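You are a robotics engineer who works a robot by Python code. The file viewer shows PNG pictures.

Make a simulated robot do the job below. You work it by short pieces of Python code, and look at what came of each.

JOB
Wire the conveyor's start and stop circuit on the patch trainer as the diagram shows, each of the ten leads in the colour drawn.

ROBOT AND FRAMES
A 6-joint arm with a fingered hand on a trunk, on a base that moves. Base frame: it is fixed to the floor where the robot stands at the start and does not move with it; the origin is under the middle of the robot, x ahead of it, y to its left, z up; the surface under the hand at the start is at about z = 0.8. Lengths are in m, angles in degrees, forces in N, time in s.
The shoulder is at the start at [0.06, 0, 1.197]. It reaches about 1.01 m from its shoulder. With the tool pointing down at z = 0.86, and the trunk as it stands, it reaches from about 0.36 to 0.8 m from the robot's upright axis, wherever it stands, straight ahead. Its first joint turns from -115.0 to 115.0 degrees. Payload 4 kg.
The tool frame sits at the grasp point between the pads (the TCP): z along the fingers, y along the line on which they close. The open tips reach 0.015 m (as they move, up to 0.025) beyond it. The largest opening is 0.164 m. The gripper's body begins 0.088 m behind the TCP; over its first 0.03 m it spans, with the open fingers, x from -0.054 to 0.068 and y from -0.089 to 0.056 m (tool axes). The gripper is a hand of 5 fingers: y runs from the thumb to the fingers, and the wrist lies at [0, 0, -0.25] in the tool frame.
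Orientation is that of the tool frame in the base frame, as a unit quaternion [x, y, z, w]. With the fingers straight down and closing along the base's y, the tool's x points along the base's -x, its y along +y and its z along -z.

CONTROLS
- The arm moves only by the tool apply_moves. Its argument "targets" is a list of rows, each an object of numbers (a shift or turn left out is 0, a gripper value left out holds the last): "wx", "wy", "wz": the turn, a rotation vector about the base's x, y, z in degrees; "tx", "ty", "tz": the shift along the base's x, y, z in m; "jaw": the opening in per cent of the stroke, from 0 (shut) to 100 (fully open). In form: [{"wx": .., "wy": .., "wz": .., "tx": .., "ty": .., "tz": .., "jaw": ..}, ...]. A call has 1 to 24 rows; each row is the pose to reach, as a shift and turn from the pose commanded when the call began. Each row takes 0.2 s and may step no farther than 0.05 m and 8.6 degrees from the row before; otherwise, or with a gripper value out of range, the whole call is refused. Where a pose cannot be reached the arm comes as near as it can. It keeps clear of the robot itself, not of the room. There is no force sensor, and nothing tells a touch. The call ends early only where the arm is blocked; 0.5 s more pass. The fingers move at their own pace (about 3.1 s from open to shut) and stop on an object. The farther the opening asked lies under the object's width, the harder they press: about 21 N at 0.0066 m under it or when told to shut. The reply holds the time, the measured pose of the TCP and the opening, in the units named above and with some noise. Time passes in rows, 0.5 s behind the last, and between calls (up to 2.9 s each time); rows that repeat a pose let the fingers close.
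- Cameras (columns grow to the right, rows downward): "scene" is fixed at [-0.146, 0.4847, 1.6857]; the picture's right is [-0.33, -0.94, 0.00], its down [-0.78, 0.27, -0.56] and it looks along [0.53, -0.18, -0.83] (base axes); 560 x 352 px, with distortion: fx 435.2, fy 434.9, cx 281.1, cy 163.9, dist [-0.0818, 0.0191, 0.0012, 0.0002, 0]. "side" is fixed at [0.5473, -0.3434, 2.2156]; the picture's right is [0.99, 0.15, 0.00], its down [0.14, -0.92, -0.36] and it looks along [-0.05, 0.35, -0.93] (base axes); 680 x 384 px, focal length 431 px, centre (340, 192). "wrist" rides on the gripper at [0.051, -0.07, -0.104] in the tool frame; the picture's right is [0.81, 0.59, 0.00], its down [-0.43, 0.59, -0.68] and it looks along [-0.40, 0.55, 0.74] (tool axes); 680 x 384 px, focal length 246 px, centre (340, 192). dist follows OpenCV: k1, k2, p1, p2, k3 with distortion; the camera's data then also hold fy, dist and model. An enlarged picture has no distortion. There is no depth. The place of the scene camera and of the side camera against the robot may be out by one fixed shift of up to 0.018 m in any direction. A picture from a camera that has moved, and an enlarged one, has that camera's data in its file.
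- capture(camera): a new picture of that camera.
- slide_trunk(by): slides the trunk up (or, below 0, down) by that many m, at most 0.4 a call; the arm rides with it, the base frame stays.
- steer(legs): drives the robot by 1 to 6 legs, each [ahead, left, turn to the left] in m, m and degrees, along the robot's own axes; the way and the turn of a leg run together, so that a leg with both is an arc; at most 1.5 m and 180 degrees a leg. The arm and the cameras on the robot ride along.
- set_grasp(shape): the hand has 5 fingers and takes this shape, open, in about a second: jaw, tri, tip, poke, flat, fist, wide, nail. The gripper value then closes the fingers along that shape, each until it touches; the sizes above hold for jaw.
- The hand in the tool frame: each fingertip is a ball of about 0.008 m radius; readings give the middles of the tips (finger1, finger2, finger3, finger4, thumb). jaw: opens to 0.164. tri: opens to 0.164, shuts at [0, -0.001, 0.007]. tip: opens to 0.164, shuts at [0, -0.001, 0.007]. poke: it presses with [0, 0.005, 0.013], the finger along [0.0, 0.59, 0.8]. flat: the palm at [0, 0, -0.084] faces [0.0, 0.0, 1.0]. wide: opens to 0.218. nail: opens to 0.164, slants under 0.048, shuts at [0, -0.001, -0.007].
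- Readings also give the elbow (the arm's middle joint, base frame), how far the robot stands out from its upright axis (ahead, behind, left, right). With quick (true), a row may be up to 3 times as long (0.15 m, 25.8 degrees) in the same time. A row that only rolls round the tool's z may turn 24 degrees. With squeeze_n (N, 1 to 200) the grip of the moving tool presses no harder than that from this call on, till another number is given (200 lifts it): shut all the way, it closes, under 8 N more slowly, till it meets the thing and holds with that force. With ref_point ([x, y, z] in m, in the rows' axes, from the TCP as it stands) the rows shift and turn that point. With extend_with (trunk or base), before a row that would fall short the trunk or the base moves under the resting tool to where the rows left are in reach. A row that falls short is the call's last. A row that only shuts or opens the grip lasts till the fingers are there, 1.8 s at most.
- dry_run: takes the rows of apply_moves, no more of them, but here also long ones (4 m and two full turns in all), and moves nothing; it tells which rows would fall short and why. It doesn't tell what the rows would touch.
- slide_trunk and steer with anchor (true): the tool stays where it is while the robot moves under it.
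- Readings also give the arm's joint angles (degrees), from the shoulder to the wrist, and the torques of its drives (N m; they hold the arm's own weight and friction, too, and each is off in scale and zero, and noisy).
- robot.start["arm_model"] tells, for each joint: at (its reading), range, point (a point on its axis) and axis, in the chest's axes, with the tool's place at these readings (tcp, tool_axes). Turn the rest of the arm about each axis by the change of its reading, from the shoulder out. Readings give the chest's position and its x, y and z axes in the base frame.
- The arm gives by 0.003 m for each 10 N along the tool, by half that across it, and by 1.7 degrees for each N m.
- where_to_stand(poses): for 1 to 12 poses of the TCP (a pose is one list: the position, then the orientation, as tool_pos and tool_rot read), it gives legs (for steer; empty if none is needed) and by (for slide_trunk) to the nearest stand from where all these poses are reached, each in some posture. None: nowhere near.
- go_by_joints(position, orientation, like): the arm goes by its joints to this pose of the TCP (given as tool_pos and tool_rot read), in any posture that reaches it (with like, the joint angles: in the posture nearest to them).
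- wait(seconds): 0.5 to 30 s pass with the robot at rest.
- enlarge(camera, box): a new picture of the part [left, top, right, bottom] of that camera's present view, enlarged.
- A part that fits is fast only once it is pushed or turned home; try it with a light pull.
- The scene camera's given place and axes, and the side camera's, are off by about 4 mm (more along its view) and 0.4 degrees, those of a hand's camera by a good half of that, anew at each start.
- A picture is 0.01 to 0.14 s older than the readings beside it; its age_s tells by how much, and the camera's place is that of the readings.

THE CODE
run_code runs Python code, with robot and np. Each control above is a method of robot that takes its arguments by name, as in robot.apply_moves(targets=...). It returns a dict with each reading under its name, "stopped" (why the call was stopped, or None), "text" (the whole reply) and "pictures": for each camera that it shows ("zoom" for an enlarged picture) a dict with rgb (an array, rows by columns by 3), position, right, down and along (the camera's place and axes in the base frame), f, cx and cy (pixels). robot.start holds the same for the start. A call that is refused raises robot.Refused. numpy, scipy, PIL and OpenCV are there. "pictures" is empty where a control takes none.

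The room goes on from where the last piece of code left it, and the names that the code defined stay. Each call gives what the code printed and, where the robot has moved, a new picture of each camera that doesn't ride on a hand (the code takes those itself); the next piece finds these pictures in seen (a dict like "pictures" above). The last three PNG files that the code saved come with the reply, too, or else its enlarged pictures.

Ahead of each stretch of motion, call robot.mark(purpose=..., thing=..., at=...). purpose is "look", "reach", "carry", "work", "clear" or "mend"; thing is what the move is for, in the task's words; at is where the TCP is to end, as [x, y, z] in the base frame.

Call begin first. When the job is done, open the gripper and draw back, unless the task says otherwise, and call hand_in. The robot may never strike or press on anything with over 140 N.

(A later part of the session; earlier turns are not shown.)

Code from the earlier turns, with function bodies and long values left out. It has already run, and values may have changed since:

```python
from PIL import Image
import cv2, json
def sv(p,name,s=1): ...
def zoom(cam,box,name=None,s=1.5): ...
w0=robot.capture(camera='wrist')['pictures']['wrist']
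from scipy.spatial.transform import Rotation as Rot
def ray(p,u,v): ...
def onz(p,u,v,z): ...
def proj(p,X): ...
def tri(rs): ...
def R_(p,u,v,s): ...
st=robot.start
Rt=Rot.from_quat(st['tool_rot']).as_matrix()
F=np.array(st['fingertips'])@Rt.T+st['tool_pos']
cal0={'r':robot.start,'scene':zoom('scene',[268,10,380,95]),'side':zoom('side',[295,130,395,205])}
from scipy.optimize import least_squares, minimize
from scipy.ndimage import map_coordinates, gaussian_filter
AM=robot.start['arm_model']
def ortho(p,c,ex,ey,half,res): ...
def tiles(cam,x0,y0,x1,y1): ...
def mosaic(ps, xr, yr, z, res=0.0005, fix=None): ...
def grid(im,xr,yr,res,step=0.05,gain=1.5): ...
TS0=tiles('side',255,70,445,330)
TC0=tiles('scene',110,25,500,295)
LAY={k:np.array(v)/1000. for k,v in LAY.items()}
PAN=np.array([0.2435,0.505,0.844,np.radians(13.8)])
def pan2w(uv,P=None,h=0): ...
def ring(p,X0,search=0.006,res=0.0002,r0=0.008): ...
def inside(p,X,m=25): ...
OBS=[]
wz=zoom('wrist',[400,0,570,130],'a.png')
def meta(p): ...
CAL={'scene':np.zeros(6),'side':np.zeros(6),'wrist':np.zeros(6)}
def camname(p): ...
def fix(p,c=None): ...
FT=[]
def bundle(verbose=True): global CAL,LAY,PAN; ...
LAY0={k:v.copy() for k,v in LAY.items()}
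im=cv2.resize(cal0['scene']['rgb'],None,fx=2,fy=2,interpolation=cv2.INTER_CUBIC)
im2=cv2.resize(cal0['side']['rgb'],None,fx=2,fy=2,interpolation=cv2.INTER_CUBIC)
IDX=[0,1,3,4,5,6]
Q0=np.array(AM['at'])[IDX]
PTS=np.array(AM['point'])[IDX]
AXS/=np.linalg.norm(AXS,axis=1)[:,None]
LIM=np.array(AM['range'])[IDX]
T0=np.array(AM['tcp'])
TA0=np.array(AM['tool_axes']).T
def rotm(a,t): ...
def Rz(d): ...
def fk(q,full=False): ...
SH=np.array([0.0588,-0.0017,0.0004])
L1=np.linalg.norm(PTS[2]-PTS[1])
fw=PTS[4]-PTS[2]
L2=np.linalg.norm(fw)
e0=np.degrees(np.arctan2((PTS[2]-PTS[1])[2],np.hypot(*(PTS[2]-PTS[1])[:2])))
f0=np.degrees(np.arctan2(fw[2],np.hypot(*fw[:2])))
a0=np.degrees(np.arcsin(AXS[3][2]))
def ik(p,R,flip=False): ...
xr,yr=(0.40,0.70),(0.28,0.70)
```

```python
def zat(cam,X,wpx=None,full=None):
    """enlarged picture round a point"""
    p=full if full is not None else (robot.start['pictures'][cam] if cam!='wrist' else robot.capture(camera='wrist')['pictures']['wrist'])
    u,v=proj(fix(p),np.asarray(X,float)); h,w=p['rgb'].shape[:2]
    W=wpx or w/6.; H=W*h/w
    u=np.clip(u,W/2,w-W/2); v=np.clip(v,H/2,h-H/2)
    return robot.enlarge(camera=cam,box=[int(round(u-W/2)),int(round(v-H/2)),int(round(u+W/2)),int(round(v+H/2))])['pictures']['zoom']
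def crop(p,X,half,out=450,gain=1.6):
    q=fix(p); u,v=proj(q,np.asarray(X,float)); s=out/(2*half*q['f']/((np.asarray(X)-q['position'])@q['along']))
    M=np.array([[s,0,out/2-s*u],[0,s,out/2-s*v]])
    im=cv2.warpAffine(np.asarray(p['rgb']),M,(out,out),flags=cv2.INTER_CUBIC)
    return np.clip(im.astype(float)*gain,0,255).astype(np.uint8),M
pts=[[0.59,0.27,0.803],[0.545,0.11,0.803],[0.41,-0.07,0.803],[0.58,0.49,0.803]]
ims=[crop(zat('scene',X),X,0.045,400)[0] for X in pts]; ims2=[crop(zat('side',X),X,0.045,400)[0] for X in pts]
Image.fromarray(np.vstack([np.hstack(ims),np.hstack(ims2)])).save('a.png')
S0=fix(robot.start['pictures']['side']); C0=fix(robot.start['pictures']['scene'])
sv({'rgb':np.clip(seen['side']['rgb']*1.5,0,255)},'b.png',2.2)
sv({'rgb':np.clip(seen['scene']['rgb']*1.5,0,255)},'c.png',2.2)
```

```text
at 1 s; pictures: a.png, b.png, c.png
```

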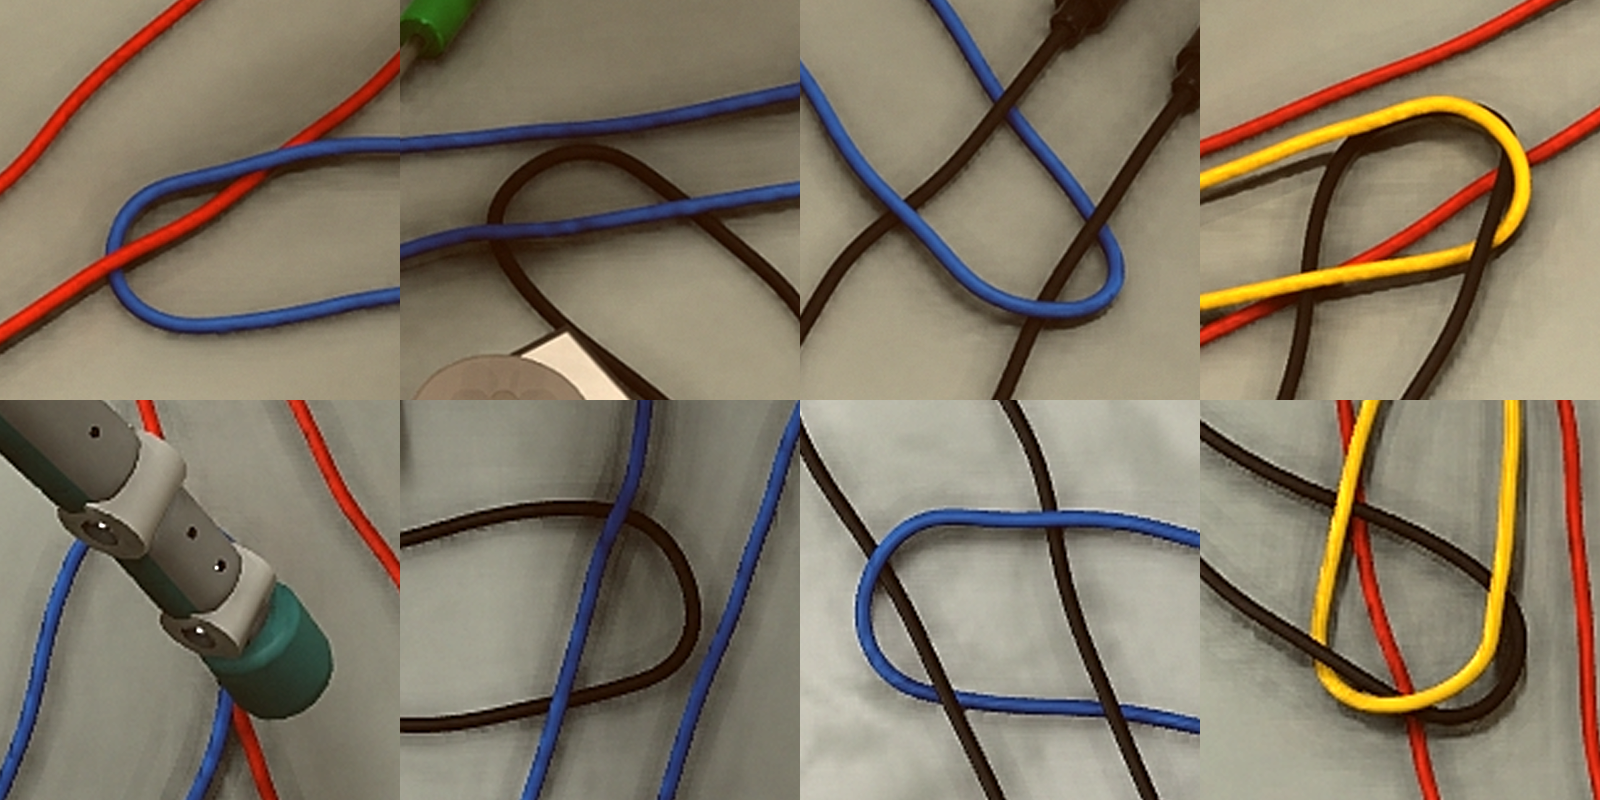

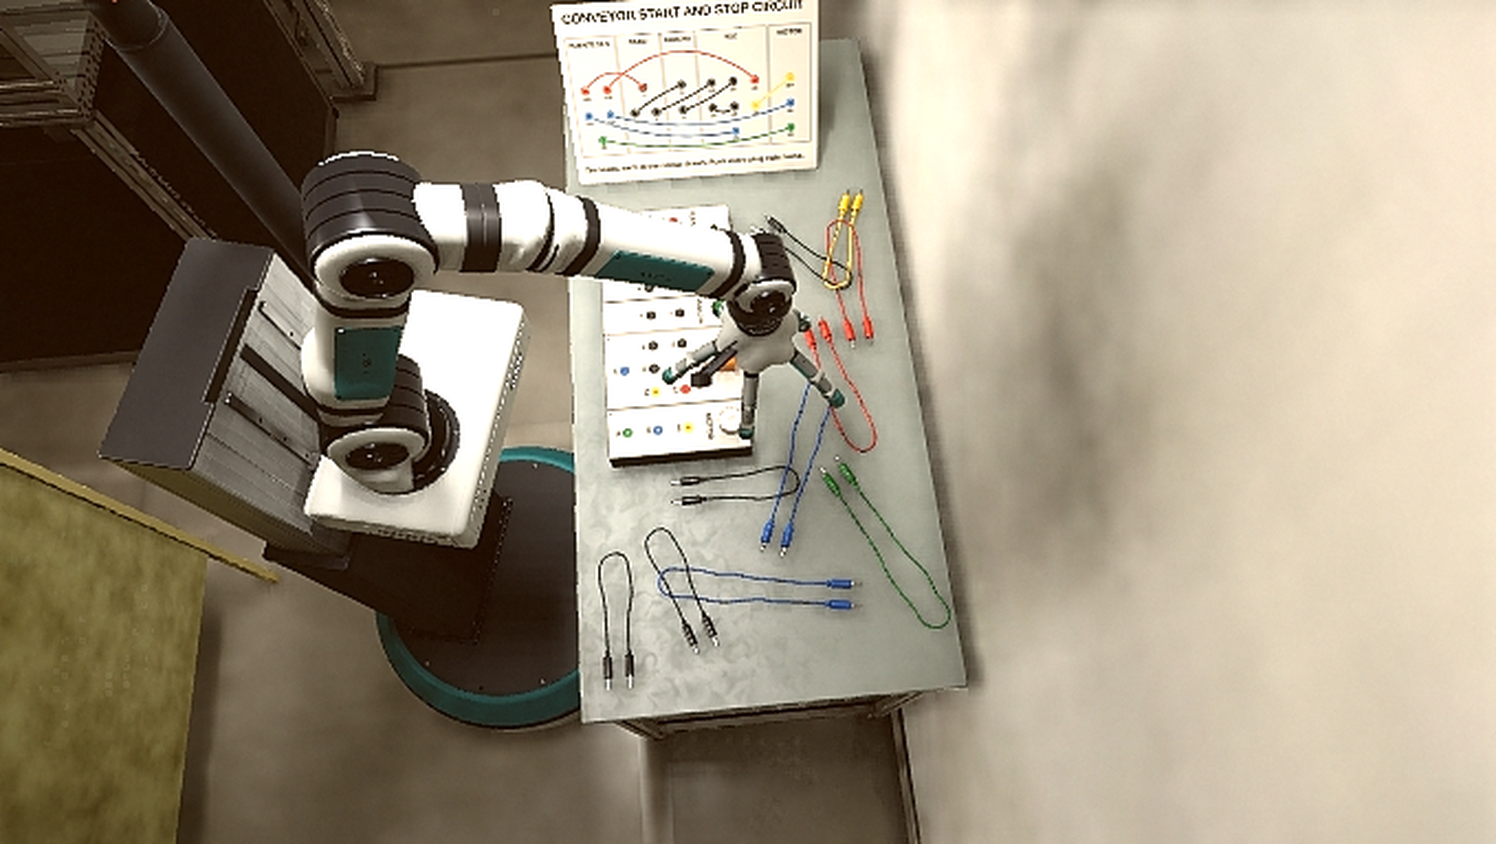

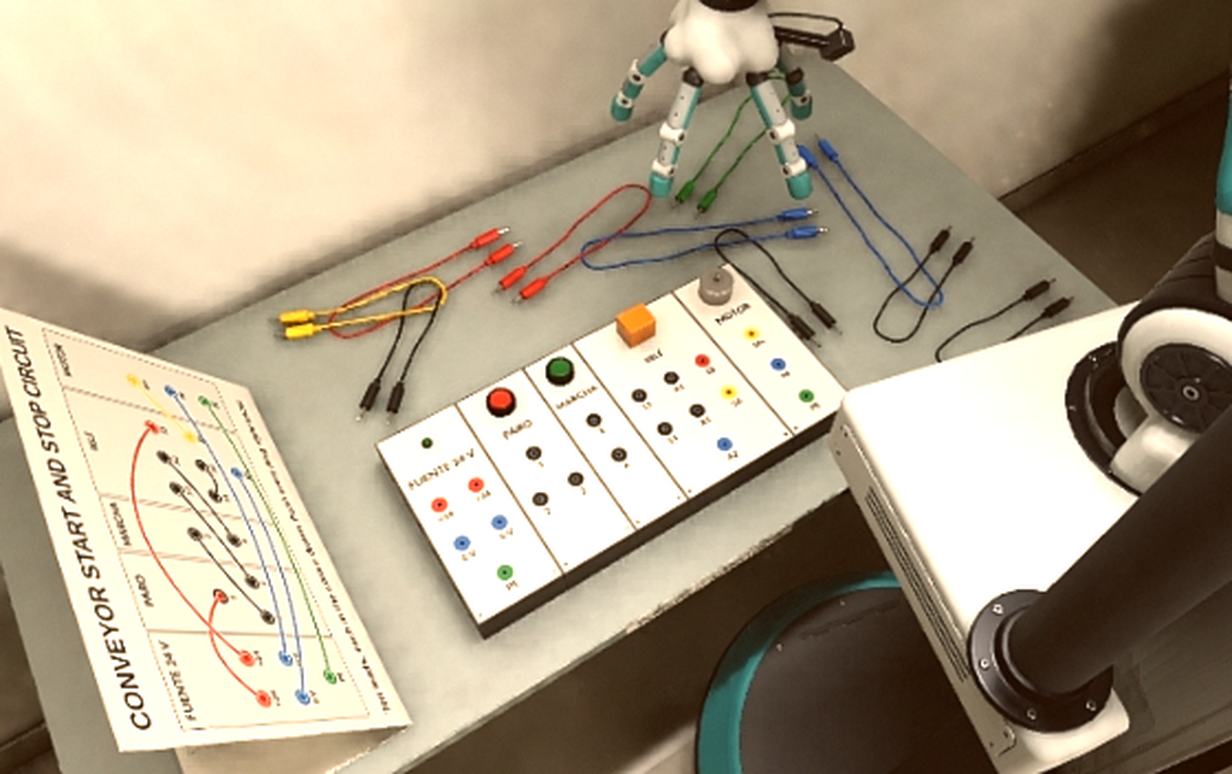

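```python
s=2.2
def T2(a,b): return tri([R_(S0,*a,s),R_(C0,*b,s)])
print('diagram bottom right',T2((817,168),(247,388)))
print('diagram bottom left',T2((580,184),(413,723)))
print('diagram top left',T2((551,4),(121,751)))
print('chest front left',T2((522,304),(846,394)))
print('table far right',T2((966,686),(838,58)))
for nm,uv in (('wallfloor',(897,720)),('wallfloor',(915,840)),('yellow',(205,560)),('yellow2',(180,840)),('cabinet',(335,115)),('cab2',(378,95)),('cab3',(0,370))):
    o,d=R_(S0,*uv,s); print(nm,o+d*(0-o[2])/d[2],o+d*(0.8-o[2])/d[2])
for uv in ((1010,170),(1220,50)):
    o,d=R_(C0,*uv,s); print('wallfloor',o+d*(0-o[2])/d[2])
for nm,uv in (('table',(582,720)),('table',(966,686)),('table',(860,40)),('leg',(640,738))):
    o,d=R_(S0,*uv,s); print(nm,o+d*(0.797-o[2])/d[2])
EU=np.array([np.sin(PAN[3]),-np.cos(PAN[3]),0]); EV=np.array([np.cos(PAN[3]),np.sin(PAN[3]),0]); EZ=np.array([0,0,1.])
def uv_(X): return np.array([(X-pan2w((0,0)))@EU,(X-pan2w((0,0)))@EV,X[2]])
# ---- plug model: s = distance from the body's front face, backwards
BL,BR,PL,PR,KL,KR=0.030,0.0065,0.016,0.002,0.008,0.0035
def unit(v): v=np.asarray(v,float); return v/np.linalg.norm(v)
def contour(p,Fp,a,n=9):
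    """points of the outline and outward normals (3D) of a plug with front face centre Fp and pin direction a"""
    c=p['position']; v=unit(Fp-0.015*a-c); e=unit(np.cross(a,v)); w=np.cross(e,a); w=w if w@v<0 else -w  # w: towards the camera
    P=[];N=[];T=[]
    def side(s0,s1,r,n,tag):
        for s in np.linspace(s0,s1,n):
            X=Fp-s*a; d=np.linalg.norm((c-X)-((c-X)@a)*a); sn=r/d; cs=np.sqrt(1-sn*sn)
            for g in (1,-1):
                nn=g*e*cs+w*sn; P.append(X+r*nn); N.append(nn); T.append(tag)
    side(0.002,BL-0.002,BR,n,0); side(-PL+0.003,-0.004,PR,4,1); side(BL+0.003,BL+KL-0.001,KR,2,2)
    fv=a@v<0   # front face is seen
    for t in np.radians([-60,-40,-25,25,40,60]):
        nn=np.sin(t)*e+np.cos(t)*w
        P.append(Fp+BR*(nn if not fv else np.sin(t)*e-np.cos(t)*w)); N.append(a); T.append(3)
        P.append(Fp-BL*a+BR*(nn if fv else np.sin(t)*e-np.cos(t)*w)); N.append(-a); T.append(3)
    ap=unit(a-(a@v)*v)
    for t in np.radians([-40,0,40]):
        nn=np.cos(t)*ap+np.sin(t)*e; P.append(Fp+(PL-PR)*a+PR*nn); N.append(nn); T.append(4)
    return np.array(P),np.array(N),np.array(T)
def edges(p,Fp,a,rng):
    P,N,T=contour(p,Fp,a); u=proj(p,P); n=proj(p,P+N*1e-4)-u; ln=np.linalg.norm(n,axis=1); n/=ln[:,None]
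    sc=p['f']/((P-p['position'])@p['along'])
    if 'g' not in p: p['g']=gaussian_filter(np.sqrt(np.asarray(p['rgb']).astype(np.float32)+8)*10,(0.7,0.7,0))
    ts=np.linspace(-1,1,41); off=ts[None,:]*np.maximum(rng*sc,1.5)[:,None]
    def sm(o): return np.stack([map_coordinates(p['g'][...,k],[u[:,1,None]+n[:,1,None]*o,u[:,0,None]+n[:,0,None]*o],order=1,mode='nearest') for k in range(3)],-1)
    G=np.linalg.norm(sm(off+0.8)-sm(off-0.8),axis=-1); k=np.argmax(G*(1-0.35*ts**2),1); i=np.arange(len(k))
    h,w=p['rgb'].shape[:2]
    ok=(G[i,k]>7)&(k>0)&(k<40)&(u[:,0]>3)&(u[:,0]<w-4)&(u[:,1]>3)&(u[:,1]<h-4)
    if 'hide' in p: ok&=~p['hide'](P)
    return u+n*off[i,k][:,None],n,ok,sc
def fitplug(ps,Fp,a,z=None,flat=False,rngs=(0.003,0.002,0.0012,0.0008,0.0006),prior=None):
    ps=[fix(p) for p in ps]; Fp=np.array(Fp,float); a=unit(a)
    for rng in rngs:
        E=[edges(p,Fp,a,rng) for p in ps]
        b1=unit(np.cross(a,[0.3,0.1,1] if abs(a[2])<0.8 else [1,0,0])); b2=np.cross(a,b1)
        def res(x):
            F2=Fp+x[:3]; a2=unit(a+(x[3]*b1+x[4]*b2)/0.03); out=[]
            for p,(e,n,ok,sc) in zip(ps,E):
                u=proj(p,contour(p,F2,a2)[0]); out.append((((u-e)*n).sum(1)/sc)[ok]/max(rng/4,0.0002))
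            out.append(x/0.01)
            if z is not None: out.append([(F2[2]-z)/0.00005])
            if flat: out.append([a2[2]/0.002])
            if prior: out.append(prior(F2,a2))
            return np.concatenate(out)
        f=least_squares(res,np.zeros(5),loss='cauchy',x_scale=1e-3,diff_step=None,max_nfev=15)
        Fp=Fp+f.x[:3]; a=unit(a+(f.x[3]*b1+f.x[4]*b2)/0.03)
    return Fp,a,(int((np.abs(f.fun)<1.5).sum()),len(f.fun))
def drawplug(p,Fp,a,half=0.035,out=400,gain=1.6,extra=()):
    im,M=crop(p,Fp-0.008*np.asarray(a),half,out,gain); q=fix(p)
    for u in proj(q,contour(q,Fp,a)[0]):
        u=M@np.r_[u,1]; cv2.circle(im,(int(round(u[0])),int(round(u[1]))),1,(0,255,255),-1)
    for X in extra:
        u=M@np.r_[proj(q,X),1]; cv2.drawMarker(im,(int(round(u[0])),int(round(u[1]))),(255,0,255),cv2.MARKER_CROSS,7,1)
    return im
def besttile(ps,X):
    def m(p):
        u,v=proj(fix(p),X); h,w=p['rgb'].shape[:2]; return min(u,w-u,v,h-v)
    return max(ps,key=m)
def A_(x,y): return np.array([0.72-y*0.0004,0.30-x*0.0004,0.803])
def B_(x,y): return np.array([0.70-y*0.0003,0.70-x*0.0003,0.803])
ini={'G1':(A_(349,252),A_(445,170)),'G2':(A_(399,311),A_(497,228)),'Ba1':(A_(774,408),A_(640,394)),'Ba2':(A_(769,489),A_(636,468)),
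'Bb1':(A_(836,99),A_(849,232)),'Bb2':(A_(917,94),A_(925,226)),'Kb1':(A_(552,878),A_(517,750)),'Kb2':(A_(627,859),A_(596,731)),
'Kc1':(A_(1139,597),A_(1028,668)),'Kc2':(A_(1181,663),A_(1070,735)),'Kd1':(A_(1330,886),A_(1200,915)),'Kd2':(A_(1349,961),A_(1218,992)),
'Y1':(B_(116,322),B_(294,346)),'Y2':(B_(128,401),B_(306,414)),'Ra1':(B_(1119,162),B_(946,209)),'Ra2':(B_(1146,254),B_(978,318)),
'Rb1':(B_(966,472),B_(1128,390)),'Rb2':(B_(1025,543),B_(1192,469)),'Ka1':(B_(373,876),B_(472,716)),'Ka2':(B_(469,926),B_(548,757))}
PLG={}; ims=[]
for k,(t,b) in ini.items():
    a=unit(t-b); Fp=t-PL*a; ps=[zat('side',Fp-0.01*a),zat('scene',Fp-0.01*a)]
    Fp,a,q=fitplug(ps,Fp,a,flat=True); PLG[k]=(Fp,a)
    print(k,Fp,round(np.degrees(np.arctan2(a[1],a[0])),1),q)
    ims.append(np.vstack([drawplug(p,Fp,a,out=160) for p in ps]))
Image.fromarray(np.vstack([np.hstack(ims[:10]),np.hstack(ims[10:])])).save('a.png')
```

```text
diagram bottom right (array([0.5212, 0.6993, 0.8017]), [np.float64(0.000327964081090486), np.float64(0.00032796408109018094)])
diagram bottom left (array([0.112 , 0.5998, 0.8059]), [np.float64(6.535051685129064e-05), np.float64(6.535051685107362e-05)])
diagram top left (array([0.077 , 0.7474, 1.0649]), [np.float64(0.0005715802613224993), np.float64(0.0005715802613225245)])
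chest front left (array([0.1613, 0.2144, 1.0839]), [np.float64(0.0017204302198215043), np.float64(0.0017204302198214204)])
table far right (array([ 0.8367, -0.164 ,  0.7948]), [np.float64(0.012021134202102702), np.float64(0.012021134202103054)])
wallfloor [ 0.8619 -0.1495  0.    ] [ 0.7501 -0.2178  0.8   ]
wallfloor [ 0.9229 -0.3888  0.    ] [ 0.7891 -0.3706  0.8   ]
yellow [-0.7946 -0.0323  0.    ] [-0.3078 -0.143   0.8   ]
yellow2 [-0.633  -0.6231  0.    ] [-0.2046 -0.5203  0.8   ]
cabinet [-0.8827  1.2612  0.    ] [-0.3641  0.6832  0.8   ]
cab2 [-0.7815  1.3481  0.    ] [-0.2995  0.7387  0.8   ]
cab3 [-1.4866  0.362   0.    ] [-0.7498  0.1089  0.8   ]
wallfloor [ 1.1671 -0.9826 -0.    ]
wallfloor [ 1.3995 -1.8443  0.    ]
table [ 0.305  -0.2847  0.797 ]
table [ 0.845  -0.1557  0.797 ]
table [0.5659 1.003  0.797 ]
leg [ 0.3917 -0.2963  0.797 ]
G1 [0.6299 0.1497 0.8005] 130.6 (57, 76)
G2 [0.6065 0.1295 0.8004] 130.7 (68, 79)
Ba1 [0.5589 0.0074 0.8   ] -95.6 (63, 90)
Ba2 [0.5273 0.0093 0.7999] -98.0 (68, 91)
Bb1 [ 0.6646 -0.0345  0.7998] 7.4 (64, 80)
Bb2 [ 0.6672 -0.0668  0.7995] 4.5 (76, 89)
Kb1 [0.3838 0.0842 0.8008] -164.2 (64, 85)
Kb2 [0.3915 0.054  0.8005] -165.2 (72, 86)
Kc1 [ 0.4729 -0.1418  0.7996] -56.2 (70, 88)
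Kc2 [ 0.4467 -0.1588  0.7995] -56.8 (69, 87)
Kd1 [ 0.3625 -0.2164  0.8003] -76.1 (65, 80)
Kd2 [ 0.3324 -0.2239  0.8001] -76.0 (65, 82)
Y1 [0.604  0.6499 0.8003] 81.2 (79, 93)
Y2 [0.5812 0.6461 0.8005] 84.1 (73, 91)
Ra1 [0.6502 0.3798 0.8001] -73.6 (71, 92)
Ra2 [0.621  0.3711 0.8   ] -67.8 (75, 89)
Rb1 [0.5677 0.3952 0.7997] 118.5 (53, 83)
Rb2 [0.5451 0.3785 0.8009] 113.7 (63, 81)
Ka1 [0.4538 0.5795 0.8007] 146.1 (79, 90)
Ka2 [0.4399 0.5527 0.8005] 153.1 (55, 70)
at 1 s; pictures: a.png
```

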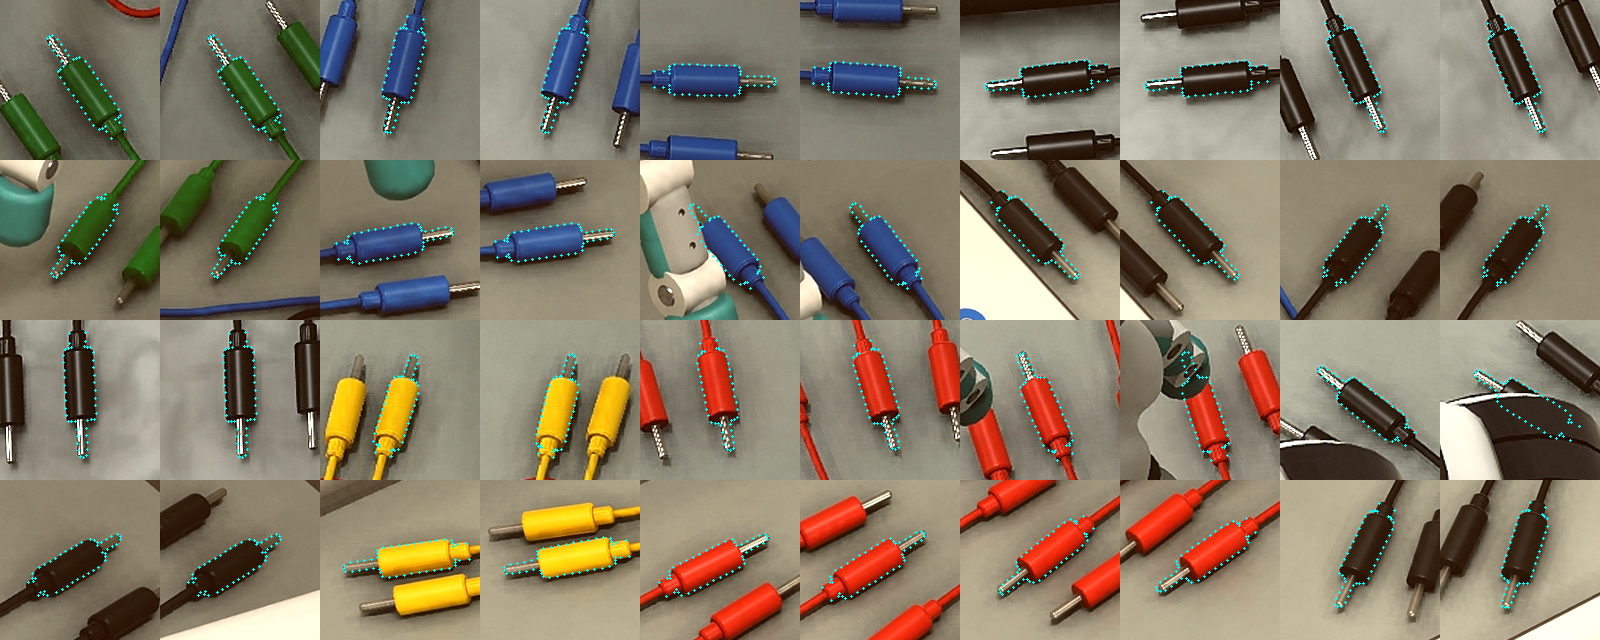

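```python
pc=fix(cal0['scene']); tp=np.array(st['tool_pos'])
FA=np.radians([-18,54,126,198,270])
def infinger(p,uv,s,i,off):
    o,d=R_(p,*uv,s); er=Rt@np.array([np.cos(FA[i]),np.sin(FA[i]),0]); et=np.cross(Rt[:,2],er)
    g=np.sign((o-tp)@et); t=(g*off-(o-tp)@et)/(d@et); X=o+t*d-tp
    return np.round([X@er,X@Rt[:,2]],4),round(abs(d@et),2)
print('f3 pip',infinger(pc,(279,212),2,2,0.011),'dip',infinger(pc,(236,301),2,2,0.010))
print('T pip',infinger(pc,(866,205),2,4,0.011),'dip',infinger(pc,(890,293),2,4,0.010))
print('f2 pip',infinger(pc,(444,434),2,1,0.011),'dip',infinger(pc,(409,559),2,1,0.010))
print('f1 pip',infinger(pc,(753,430),2,0,0.011),'dip',infinger(pc,(770,554),2,0,0.010))
print('mcp f2',infinger(pc,(487,210),2,1,0),'f1',infinger(pc,(720,212),2,0,0))
pw=fix(w0)
print('wrist T pip',infinger(pw,(307,148),1.6,4,0.011),'dip',infinger(pw,(316,30),1.6,4,0.010),'f1',infinger(pw,(805,142),1.6,0,0.011),infinger(pw,(778,28),1.6,0,0.010))
def pmosaic(ps,ur,vr,z,res=0.0005):
    us=np.arange(ur[0],ur[1],res); vs=np.arange(vr[1],vr[0],-res); O=pan2w((0,0)); O[2]=z
    X=O+us[None,:,None]*EU+vs[:,None,None]*EV
    out=np.zeros((len(vs),len(us),3),np.uint8); best=np.zeros(out.shape[:2])
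    for p in ps:
        p=fix(p); uv=proj(p,X); h,w=p['rgb'].shape[:2]
        m=np.minimum(np.minimum(uv[...,0],w-1-uv[...,0]),np.minimum(uv[...,1],h-1-uv[...,1]))
        im=cv2.remap(np.asarray(p['rgb']),uv[...,0].astype(np.float32),uv[...,1].astype(np.float32),cv2.INTER_LINEAR)
        k=m>best; out[k]=im[k]; best[k]=m[k]
    out=np.clip(out*1.35,0,255).astype(np.uint8)
    for u in np.arange(np.ceil(ur[0]/.05)*.05,ur[1],.05):
        x=int(round((u-ur[0])/res)); cv2.putText(out,'%.2f'%u,(x-14,12),0,0.4,(255,255,0),1)
        for v in np.arange(np.ceil(vr[0]/.05)*.05,vr[1],.05):
            y=int(round((vr[1]-v)/res)); cv2.drawMarker(out,(x,y),(0,200,255),cv2.MARKER_CROSS,5,1)
    for v in np.arange(np.ceil(vr[0]/.05)*.05,vr[1],.05):
        cv2.putText(out,'%.2f'%v,(2,int(round((vr[1]-v)/res))+4),0,0.4,(255,255,0),1)
    return out
Image.fromarray(pmosaic(TC0,(-0.08,0.48),(-0.15,0.2),PAN[2],0.0004)).save('a.png')
for k,(Fp,a) in PLG.items(): print(k,uv_(Fp)[:2],round(np.degrees(np.arctan2(a@EV,a@EU))))
print('base',uv_(np.zeros(3)))
```

```text
f3 pip (array([ 0.0739, -0.0435]), np.float64(0.74)) dip (array([ 0.0854, -0.0116]), np.float64(0.73))
T pip (array([ 0.0734, -0.0435]), np.float64(0.67)) dip (array([ 0.086 , -0.0113]), np.float64(0.65))
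f2 pip (array([ 0.0776, -0.0445]), np.float64(0.37)) dip (array([ 0.0886, -0.0121]), np.float64(0.37))
f1 pip (array([ 0.0773, -0.0443]), np.float64(0.55)) dip (array([ 0.0884, -0.012 ]), np.float64(0.54))
mcp f2 (array([ 0.046 , -0.0838]), np.float64(0.39)) f1 (array([ 0.0464, -0.0827]), np.float64(0.57))
wrist T pip (array([ 0.0735, -0.0437]), np.float64(0.58)) dip (array([ 0.0864, -0.0119]), np.float64(0.42)) f1 (array([ 0.0756, -0.046 ]), np.float64(0.59)) (array([ 0.0868, -0.0125]), np.float64(0.42))
G1 [0.4464 0.2821] -153
G2 [0.4604 0.2545] -153
Ba1 [0.5676 0.1792] -19
Ba2 [0.5582 0.149 ] -22
Bb1 [0.6335 0.2718] 84
Bb2 [0.6654 0.2666] 81
Kb1 [0.4512 0.0275] -88
Kb2 [0.4823 0.0278] -89
Kc1 [0.6919 0.06  ] 20
Kc2 [0.7021 0.0305] 19
Kd1 [ 0.7379 -0.065 ] 0
Kd2 [ 0.7381 -0.096 ] 0
Y1 [-0.0456  0.3765] 157
Y2 [-0.0473  0.3535] 160
Ra1 [0.2278 0.3568] 3
Ra2 [0.2292 0.3264] 8
Rb1 [0.1931 0.2804] -165
Rb2 [0.2039 0.2545] -170
Ka1 [-0.0131  0.2138] -138
Ka2 [0.0095 0.1939] -131
base [ 0.4412 -0.3653  0.    ]
at 1 s; pictures: a.png
```

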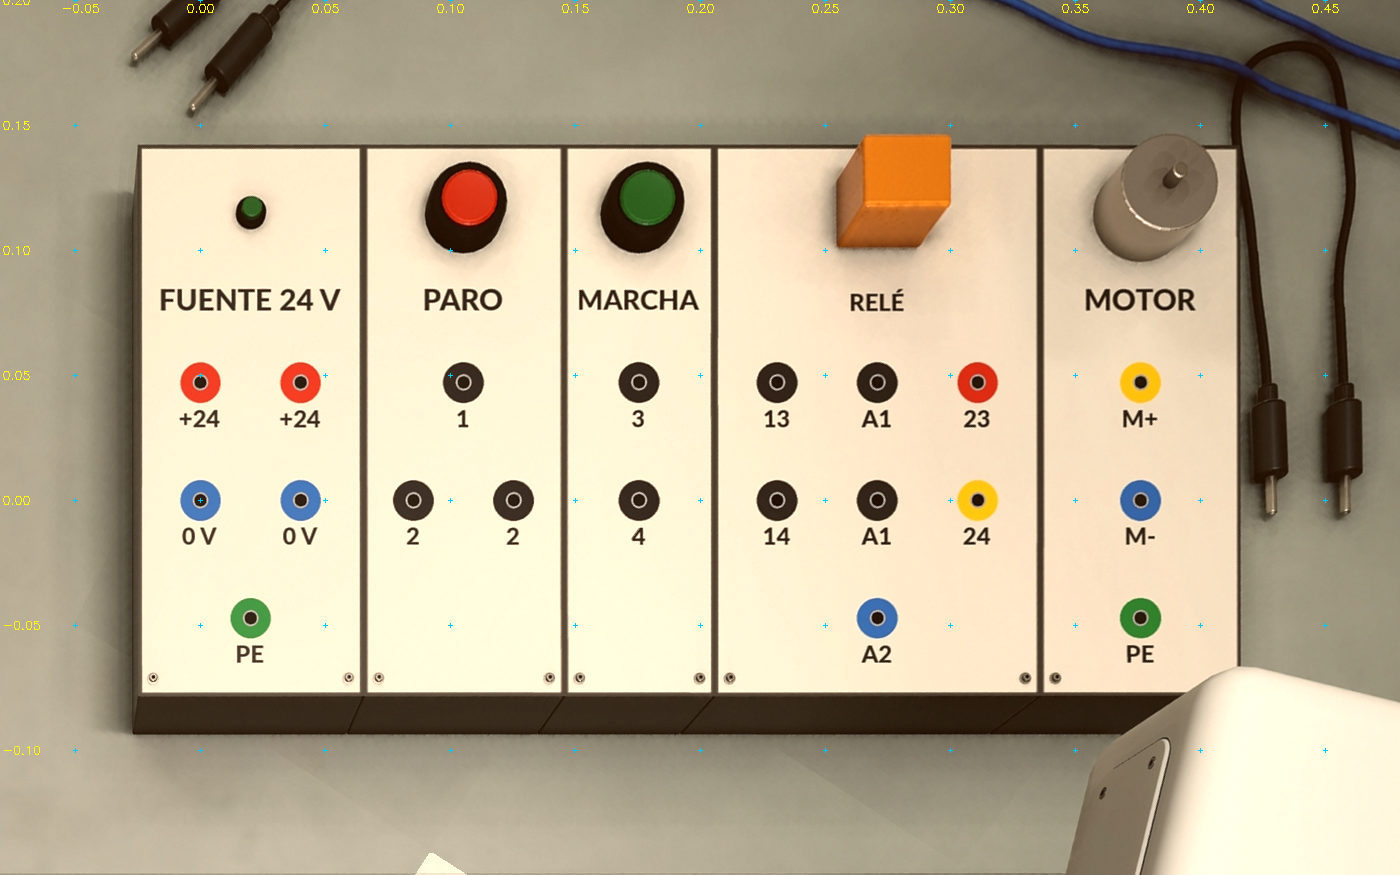

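```python
ZT=0.7937
def finger(R):
    M=np.array([0.044,-0.084]); D=np.array([R,-0.012]); d=np.linalg.norm(D-M); e=(D-M)/d; d=min(d,0.0839)
    al=(0.05**2-0.034**2+d*d)/(2*d); P=M+al*e+np.sqrt(max(0.05**2-al*al,0))*np.array([e[1],-e[0]])
    T=np.array([R,0.007])
    return [(T,0.008),((T+D)/2,0.009),(D,0.0095),(D*2/3+P/3,0.0095),(D/3+P*2/3,0.010),(P,0.0115),(P*2/3+M/3,0.0105),(P/3+M*2/3,0.0105),(M,0.011)]
def handsph(Rs):
    S=[]
    for an,R in zip(FA,Rs):
        for (r,z),rad in finger(R): S.append([r*np.cos(an),r*np.sin(an),z,rad])
    for an in FA: S.append([0.040*np.cos(an),0.040*np.sin(an),-0.103,0.018])
    S+= [[0,0,-0.125,0.045],[0,0,-0.16,0.042],[0,0,-0.2,0.045],[0,0,-0.25,0.06]]
    S+= [[0.054,-0.074,-0.112,0.02],[0.038,-0.052,-0.125,0.012]]
    return np.array(S)
GAPF={18:(0,1),90:(1,2),162:(2,3),234:(3,4),306:(4,0)}
def Rs_for(g,Rp=0.0247,Ro=0.008): return [Rp if i in GAPF[g] else Ro for i in range(5)]
def Gmat(g): return Rz(g-90)      # columns: grasp axes in the tool frame
def frameR(Gy,Gz,g): return np.stack([np.cross(Gy,Gz),Gy,Gz],1)@Gmat(g).T
def hv(deg): return np.cos(np.radians(deg))*EU+np.sin(np.radians(deg))*EV    # heading in the panel's axes
def R_pick(h,th,g):
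    t=np.radians(th); return frameR(-np.cos(t)*h-np.sin(t)*EZ,np.sin(t)*h-np.cos(t)*EZ,g)
def R_ins(l,al,g):
    t=np.radians(al); return frameR(-np.cos(t)*l+np.sin(t)*EZ,-np.sin(t)*l-np.cos(t)*EZ,g)
def pinch_t(g,R=0.0247): return Gmat(g)@np.array([0,0.809*R,0.007])
def dcyl(P,c,r,z0,z1):
    dr=np.hypot(P[:,0]-c[0],P[:,1]-c[1])-r; dz=np.maximum(P[:,2]-z1,z0-P[:,2])
    return np.where((dr>0)&(dz>0),np.hypot(dr,dz),np.maximum(dr,dz))
def dbox(P,lo,hi):
    d=np.maximum(np.array(lo)-P,P-np.array(hi)); return np.linalg.norm(np.maximum(d,0),axis=1)+np.minimum(d.max(1),0)
def touv(P): O=pan2w((0,0)); return np.stack([(P-O)@EU,(P-O)@EV,P[:,2]],1)
def d_fixed(U,rad):
    zp=PAN[2]; o={}
    o['button']=np.minimum(dcyl(U,(0.105,0.115),0.016,zp,zp+0.018),dcyl(U,(0.175,0.115),0.016,zp,zp+0.018))-rad
    o['lamp']=dcyl(U,(0.02,0.115),0.006,zp,zp+0.008)-rad
    o['relay']=dbox(U,(0.254,0.101,zp),(0.288,0.129,zp+0.031))-rad
    o['motor']=np.minimum(dcyl(U,(0.376,0.115),0.019,zp,zp+0.024),dcyl(U,(0.376,0.115),0.003,zp,zp+0.035))-rad
    o['wall']=0.436-U[:,1]-rad
    n=unit([0.262,0,0.153]); dd=(U-np.array([-0.113,0,0.80]))@n
    o['diagram']=np.maximum.reduce([dd,U[:,2]-1.066,U[:,1]-0.31,-0.115-U[:,1]])-rad
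    o['panel']=dbox(U,(-0.025,-0.078,0.7),(0.416,0.142,zp))-rad
    o['table']=dbox(U,(-0.42,-0.137,0.7),(0.80,0.42,ZT))-rad
    return o
def d_plug(U,rad,k):
    zp=PAN[2]; return np.minimum(dcyl(U,LAY[k],0.0065,zp,zp+0.03),dcyl(U,LAY[k],0.0035,zp,zp+0.048))-rad
LEADS={'R1':('+24l','1'),'R2':('+24r','23'),'K1':('2l','3'),'K2':('2r','13'),'K3':('4','A1u'),'K4':('14','A1l'),'Y':('24','M+'),'B1':('0Vl','A2'),'B2':('0Vr','M-'),'G':('PEf','PEm')}
LAMS=np.arange(-180,180,10)
def clear_table(al,g,hp=0.026):
    S=handsph(Rs_for(g)); C={}
    for k in LAY:
        for lam in LAMS:
            R=R_ins(hv(lam),al,g); p=pan2w(LAY[k],h=hp)-R@pinch_t(g); U=touv(S[:,:3]@R.T+p)
            o=d_fixed(U,S[:,3]); C[k,lam,'fix']=min(o[n].min() for n in o if n!='panel')
            for j in LAY:
                if j!=k: C[k,lam,j]=d_plug(U,S[:,3],j).min()
    return C
CT={g:clear_table(36,g) for g in (90,162,18,234)}
def clr(k,lam,done,gs=(90,162,18,234)): return max(min([CT[g][k,lam,'fix']]+[CT[g][k,lam,j] for j in done]) for g in gs)
order=[('+24l','1'),('+24r','23'),('3','2l'),('13','2r'),('A1u','4'),('M+','24'),('14','A1l'),('0Vr','M-'),('0Vl','A2'),('PEf','PEm')]
done=[]
print('      ',' '.join('%4d'%l for l in LAMS[::2]))
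for pr in order:
    for k in pr:
        print('%6s'%k,' '.join('%4d'%min(99,round(1000*clr(k,l,done))) for l in LAMS[::2])); done.append(k)
S=handsph(Rs_for(90)); R=R_ins(hv(0),36,90); print(np.round(((S[:,:3]-pinch_t(90))@R.T)[:,2]-S[:,3]+0.026,3))
```

```text
-180 -160 -140 -120 -100  -80  -60  -40  -20    0   20   40   60   80  100  120  140  160
  +24l   25   34   47   47   47   47   47   47   45   42   29   24   12   10   22   26   37   34
     1   -1   21   23   39   43   44   39   34   31   24   20    7   10    0    0   10   13   21
  +24r  -11  -11   -4    6    8   11   14   -4    0  -13    0   -4    8   11    8    6   -4  -11
    23   14   31   37   40   44   47   47   46   30   16   14   -1    3    0    0  -13   -1    2
     3  -12    1    0   18   32   36   39   34   31   19   18    9   10    0    0   10    0    1
    2l    1   21   28   34   35   30   26   23   17   16    1  -10   -8   -4   -9   -2  -10   -5
    13  -12   -3   -7   12   20   24   24    5    5  -14    2   -1  -13    0    0    2   -7   -3
    2r  -11  -11   -4    6    7   11   14   18   20    1   -2  -12    2   -9   -3   -8  -10  -11
   A1u  -11  -11   -4    6    8    8    6   -4  -11  -11  -11   -4   -1  -13  -13   -1   -4  -11
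     4  -11   -6   -4   12   15   20   24   23   19    1    1  -12  -12   -8   -8  -12   -4   -6
    M+  -13    0   -4   15   28   32   35   31   28   26   18    7   -1   -6   -6   -1   -4    0
    24    3   19   23   27   32   32   27   23   19    2    6   -8  -12   -8  -11  -12   -6  -10
    14  -12   -3   -7   12   20   24   24    5    5  -14  -10   -6  -12  -11   -8  -12  -12   -3
   A1l  -11  -11   -4    6    8    8    6   -4  -11  -11  -11   -6  -12  -11  -11  -12   -6  -11
   0Vr    3   19   23   19   16   11   10   -4   -7  -13   -7   -8  -12   -8  -11  -12   -6  -10
    M-  -13    0   -4   15   28   32   27   23   19   15   12    4  -12   -8   -8  -12   -8    0
   0Vl   15   19   18   14   11    8    6   -4  -11  -11  -11   -6  -12  -11   -8  -12    4   12
    A2    3   19   23   27   32   32   27   23   19    3  -10   -6  -12  -11  -11  -12   -6  -10
   PEf   16   17   23   26   30   30   26   23   17    2    1  -10   -8   -9   -9   -8  -10    1
   PEm   -1   19   23   27   32   32   27   23   19   15   12    4  -12   -8   -8  -12   -8    6
[0.005 0.011 0.019 0.023 0.028 0.031 0.044 0.057 0.069 0.018 0.025 0.032 0.042 0.052 0.06  0.074 0.086 0.098 0.018 0.025 0.032 0.042 0.052 0.06  0.074 0.086
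 0.098 0.005 0.011 0.019 0.023 0.028 0.031 0.044 0.057 0.069 0.002 0.008 0.015 0.017 0.018 0.018 0.03  0.041 0.051 0.078 0.104 0.104 0.078 0.062 0.076 0.107
 0.137 0.162 0.047 0.078]
at 1 s; pictures: none, as the robot has not moved
```

```python
CH0=np.array(st['chest position'])
def stand_now(r):
    return (np.array(r['chest position']),np.array(r['chest axes']).T)
def stand(u,v,hd,dz=0):
    c=pan2w((u,v)); c[2]=1.1968+dz; return (c,Rz(hd))
def elbow_of(q):
    e=np.radians(e0-(q[1]-Q0[1])); return SH+Rz(-q[0])@np.array([L1*np.cos(e),0,L1*np.sin(e)])
def margins(p,R,sd,flip=False,S=None,roll=True):
    c,C=sd; pl=C.T@(p-c); Rl=C.T@R; q=ik(pl,Rl,flip)
    if q is None: return None,-99,-99
    m=np.minimum(q-LIM[:,0],LIM[:,1]-q); m[2]=min(m[2],q[2]-22)
    jm=m.min() if roll else m[:5].min()
    W=pl-0.25*Rl[:,2]; E=elbow_of(q)
    P=np.array([W+(E-W)*t for t in (0,0.2,0.4)]+[pl-t*Rl[:,2] for t in (0.0,0.05,0.11,0.18)]); rad=np.array([0.065,0.05,0.05,0.03,0.06,0.09,0.05])
    d=np.minimum(dbox(P,(-0.09,-0.215,-0.24),(0.162,0.215,-0.112)),dcyl(P,(0.059,0),0.10,-0.12,0.08))
    return q,jm,(d-rad).min()
def ins_pose(k,lam,al=36,g=90,h=0.026):
    R=R_ins(hv(lam),al,g); return pan2w(LAY[k],h=h)-R@pinch_t(g),R
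def pick_pose(Fp,a,th=54,g=90,s=0.026,R_=0.0247,dz=0.002):
    h=unit([a[0],a[1],0]); R=R_pick(h,th,g); P=Fp-s*a+dz*EZ; return P-R@pinch_t(g,R_),R
done=[];OKL={}
for pr in order:
    for k in pr: OKL[k]=[l for l in LAMS if clr(k,l,done)>0.0055]; done.append(k)
def okp(p,R,sd):
    q,jm,d=margins(p,R,sd,roll=False); return jm>3 and d>0.02
res=[]
for u in np.arange(0.1,0.66,0.05):
    for v in np.arange(-0.6,-0.32,0.04):
        for dz in (-0.15,-0.05,0.05,0.15,0.25):
            for hd in (14,):
                sd=stand(u,v,hd,dz)
                ni=[k for k in LAY if not any(okp(*ins_pose(k,l),sd) for l in OKL[k] if -150<=l<=-20)]
                npk=[k for k in PLG if not okp(*pick_pose(*PLG[k]),sd)]
                res.append((len(ni)+len(npk),round(u,2),round(v,2),dz,hd,ni,npk))
res.sort(key=lambda x:x[0])
for r_ in res[:25]: print(r_)
print()
for k in PLG:
    l=[(float(x[1]),float(x[2]),x[3]) for x in res if k not in x[6]]
    print(k,len(l),np.min(l,0) if l else '',np.max(l,0) if l else '')
```

```text
(8, np.float64(0.1), np.float64(-0.4), 0.05, 14, [], ['G1', 'G2', 'Kb1', 'Kb2', 'Rb1', 'Rb2', 'Ka1', 'Ka2'])
(8, np.float64(0.4), np.float64(-0.4), 0.05, 14, [], ['G1', 'G2', 'Kb1', 'Kb2', 'Ra1', 'Ra2', 'Ka1', 'Ka2'])
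(9, np.float64(0.1), np.float64(-0.48), -0.15, 14, [], ['G1', 'G2', 'Kb1', 'Kb2', 'Ra1', 'Rb1', 'Rb2', 'Ka1', 'Ka2'])
(9, np.float64(0.1), np.float64(-0.48), -0.05, 14, [], ['G1', 'G2', 'Kb1', 'Kb2', 'Ra1', 'Rb1', 'Rb2', 'Ka1', 'Ka2'])
(9, np.float64(0.1), np.float64(-0.44), -0.15, 14, [], ['G1', 'G2', 'Kb1', 'Kb2', 'Ra1', 'Rb1', 'Rb2', 'Ka1', 'Ka2'])
(9, np.float64(0.1), np.float64(-0.44), -0.05, 14, [], ['G1', 'G2', 'Kb1', 'Kb2', 'Ra1', 'Rb1', 'Rb2', 'Ka1', 'Ka2'])
(9, np.float64(0.1), np.float64(-0.44), 0.05, 14, [], ['G1', 'G2', 'Kb1', 'Kb2', 'Ra1', 'Rb1', 'Rb2', 'Ka1', 'Ka2'])
(9, np.float64(0.1), np.float64(-0.4), -0.05, 14, ['+24r'], ['G1', 'G2', 'Kb1', 'Kb2', 'Rb1', 'Rb2', 'Ka1', 'Ka2'])
(9, np.float64(0.15), np.float64(-0.48), -0.15, 14, [], ['G1', 'G2', 'Kb1', 'Kb2', 'Ra1', 'Rb1', 'Rb2', 'Ka1', 'Ka2'])
(9, np.float64(0.15), np.float64(-0.48), -0.05, 14, [], ['G1', 'G2', 'Kb1', 'Kb2', 'Ra1', 'Rb1', 'Rb2', 'Ka1', 'Ka2'])
(9, np.float64(0.15), np.float64(-0.44), -0.05, 14, [], ['G1', 'G2', 'Kb1', 'Kb2', 'Ra1', 'Rb1', 'Rb2', 'Ka1', 'Ka2'])
(9, np.float64(0.15), np.float64(-0.44), 0.05, 14, [], ['G1', 'G2', 'Kb1', 'Kb2', 'Ra1', 'Rb1', 'Rb2', 'Ka1', 'Ka2'])
(9, np.float64(0.15), np.float64(-0.4), 0.05, 14, [], ['G1', 'G2', 'Kb1', 'Kb2', 'Ra1', 'Rb1', 'Rb2', 'Ka1', 'Ka2'])
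(9, np.float64(0.15), np.float64(-0.4), 0.15, 14, [], ['G1', 'G2', 'Kb1', 'Kb2', 'Ra1', 'Rb1', 'Rb2', 'Ka1', 'Ka2'])
(9, np.float64(0.2), np.float64(-0.44), 0.05, 14, [], ['G1', 'G2', 'Kb1', 'Kb2', 'Ra1', 'Rb1', 'Rb2', 'Ka1', 'Ka2'])
(9, np.float64(0.2), np.float64(-0.36), 0.05, 14, ['14', 'A1l'], ['G1', 'G2', 'Kb1', 'Kb2', 'Rb1', 'Ka1', 'Ka2'])
(9, np.float64(0.3), np.float64(-0.4), 0.15, 14, [], ['G1', 'G2', 'Kb1', 'Kb2', 'Ra1', 'Ra2', 'Rb1', 'Ka1', 'Ka2'])
(9, np.float64(0.35), np.float64(-0.44), 0.05, 14, [], ['G1', 'G2', 'Kb1', 'Kb2', 'Ra1', 'Ra2', 'Rb1', 'Ka1', 'Ka2'])
(9, np.float64(0.35), np.float64(-0.4), 0.05, 14, [], ['G1', 'G2', 'Kb1', 'Kb2', 'Ra1', 'Ra2', 'Rb1', 'Ka1', 'Ka2'])
(9, np.float64(0.4), np.float64(-0.44), -0.05, 14, [], ['G1', 'G2', 'Kb1', 'Kb2', 'Ra1', 'Ra2', 'Rb1', 'Ka1', 'Ka2'])
(9, np.float64(0.4), np.float64(-0.36), 0.15, 14, ['14', 'A1l'], ['G1', 'G2', 'Kb2', 'Ra1', 'Ra2', 'Ka1', 'Ka2'])
(10, np.float64(0.1), np.float64(-0.4), -0.15, 14, ['+24r', 'PEf'], ['G1', 'G2', 'Kb1', 'Kb2', 'Rb1', 'Rb2', 'Ka1', 'Ka2'])
(10, np.float64(0.1), np.float64(-0.4), 0.15, 14, [], ['G1', 'G2', 'Bb2', 'Kb1', 'Kb2', 'Ra1', 'Rb1', 'Rb2', 'Ka1', 'Ka2'])
(10, np.float64(0.15), np.float64(-0.44), -0.15, 14, ['A1l'], ['G1', 'G2', 'Kb1', 'Kb2', 'Ra1', 'Rb1', 'Rb2', 'Ka1', 'Ka2'])
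(10, np.float64(0.15), np.float64(-0.4), -0.05, 14, ['14', 'A1l'], ['G1', 'G2', 'Kb1', 'Kb2', 'Rb1', 'Rb2', 'Ka1', 'Ka2'])

G1 0  
G2 0  
Ba1 116 [ 0.1  -0.48 -0.15] [ 0.55 -0.36  0.25]
Ba2 134 [ 0.1  -0.52 -0.15] [ 0.6  -0.36  0.25]
Bb1 217 [ 0.1  -0.6  -0.15] [ 0.65 -0.36  0.25]
Bb2 208 [ 0.1  -0.6  -0.15] [ 0.65 -0.36  0.25]
Kb1 3 [ 0.4  -0.36  0.15] [ 0.5  -0.36  0.15]
Kb2 2 [ 0.45 -0.36  0.15] [ 0.5  -0.36  0.15]
Kc1 410 [ 0.1  -0.6  -0.15] [ 0.65 -0.36  0.25]
Kc2 405 [ 0.1  -0.6  -0.15] [ 0.65 -0.36  0.25]
Kd1 401 [ 0.1  -0.6  -0.15] [ 0.65 -0.36  0.25]
Kd2 391 [ 0.1  -0.6  -0.15] [ 0.65 -0.36  0.25]
Y1 102 [ 0.1  -0.48 -0.15] [ 0.6  -0.36  0.15]
Y2 121 [ 0.1  -0.52 -0.15] [ 0.6  -0.36  0.25]
Ra1 12 [ 0.1  -0.4  -0.15] [ 0.2  -0.36  0.05]
Ra2 44 [ 0.1  -0.48 -0.15] [ 0.3  -0.36  0.15]
Rb1 43 [ 0.3  -0.44 -0.15] [ 0.65 -0.36  0.15]
Rb2 91 [ 0.2  -0.48 -0.15] [ 0.65 -0.36  0.15]
Ka1 0  
Ka2 0
at 1 s; pictures: none, as the robot has not moved
```

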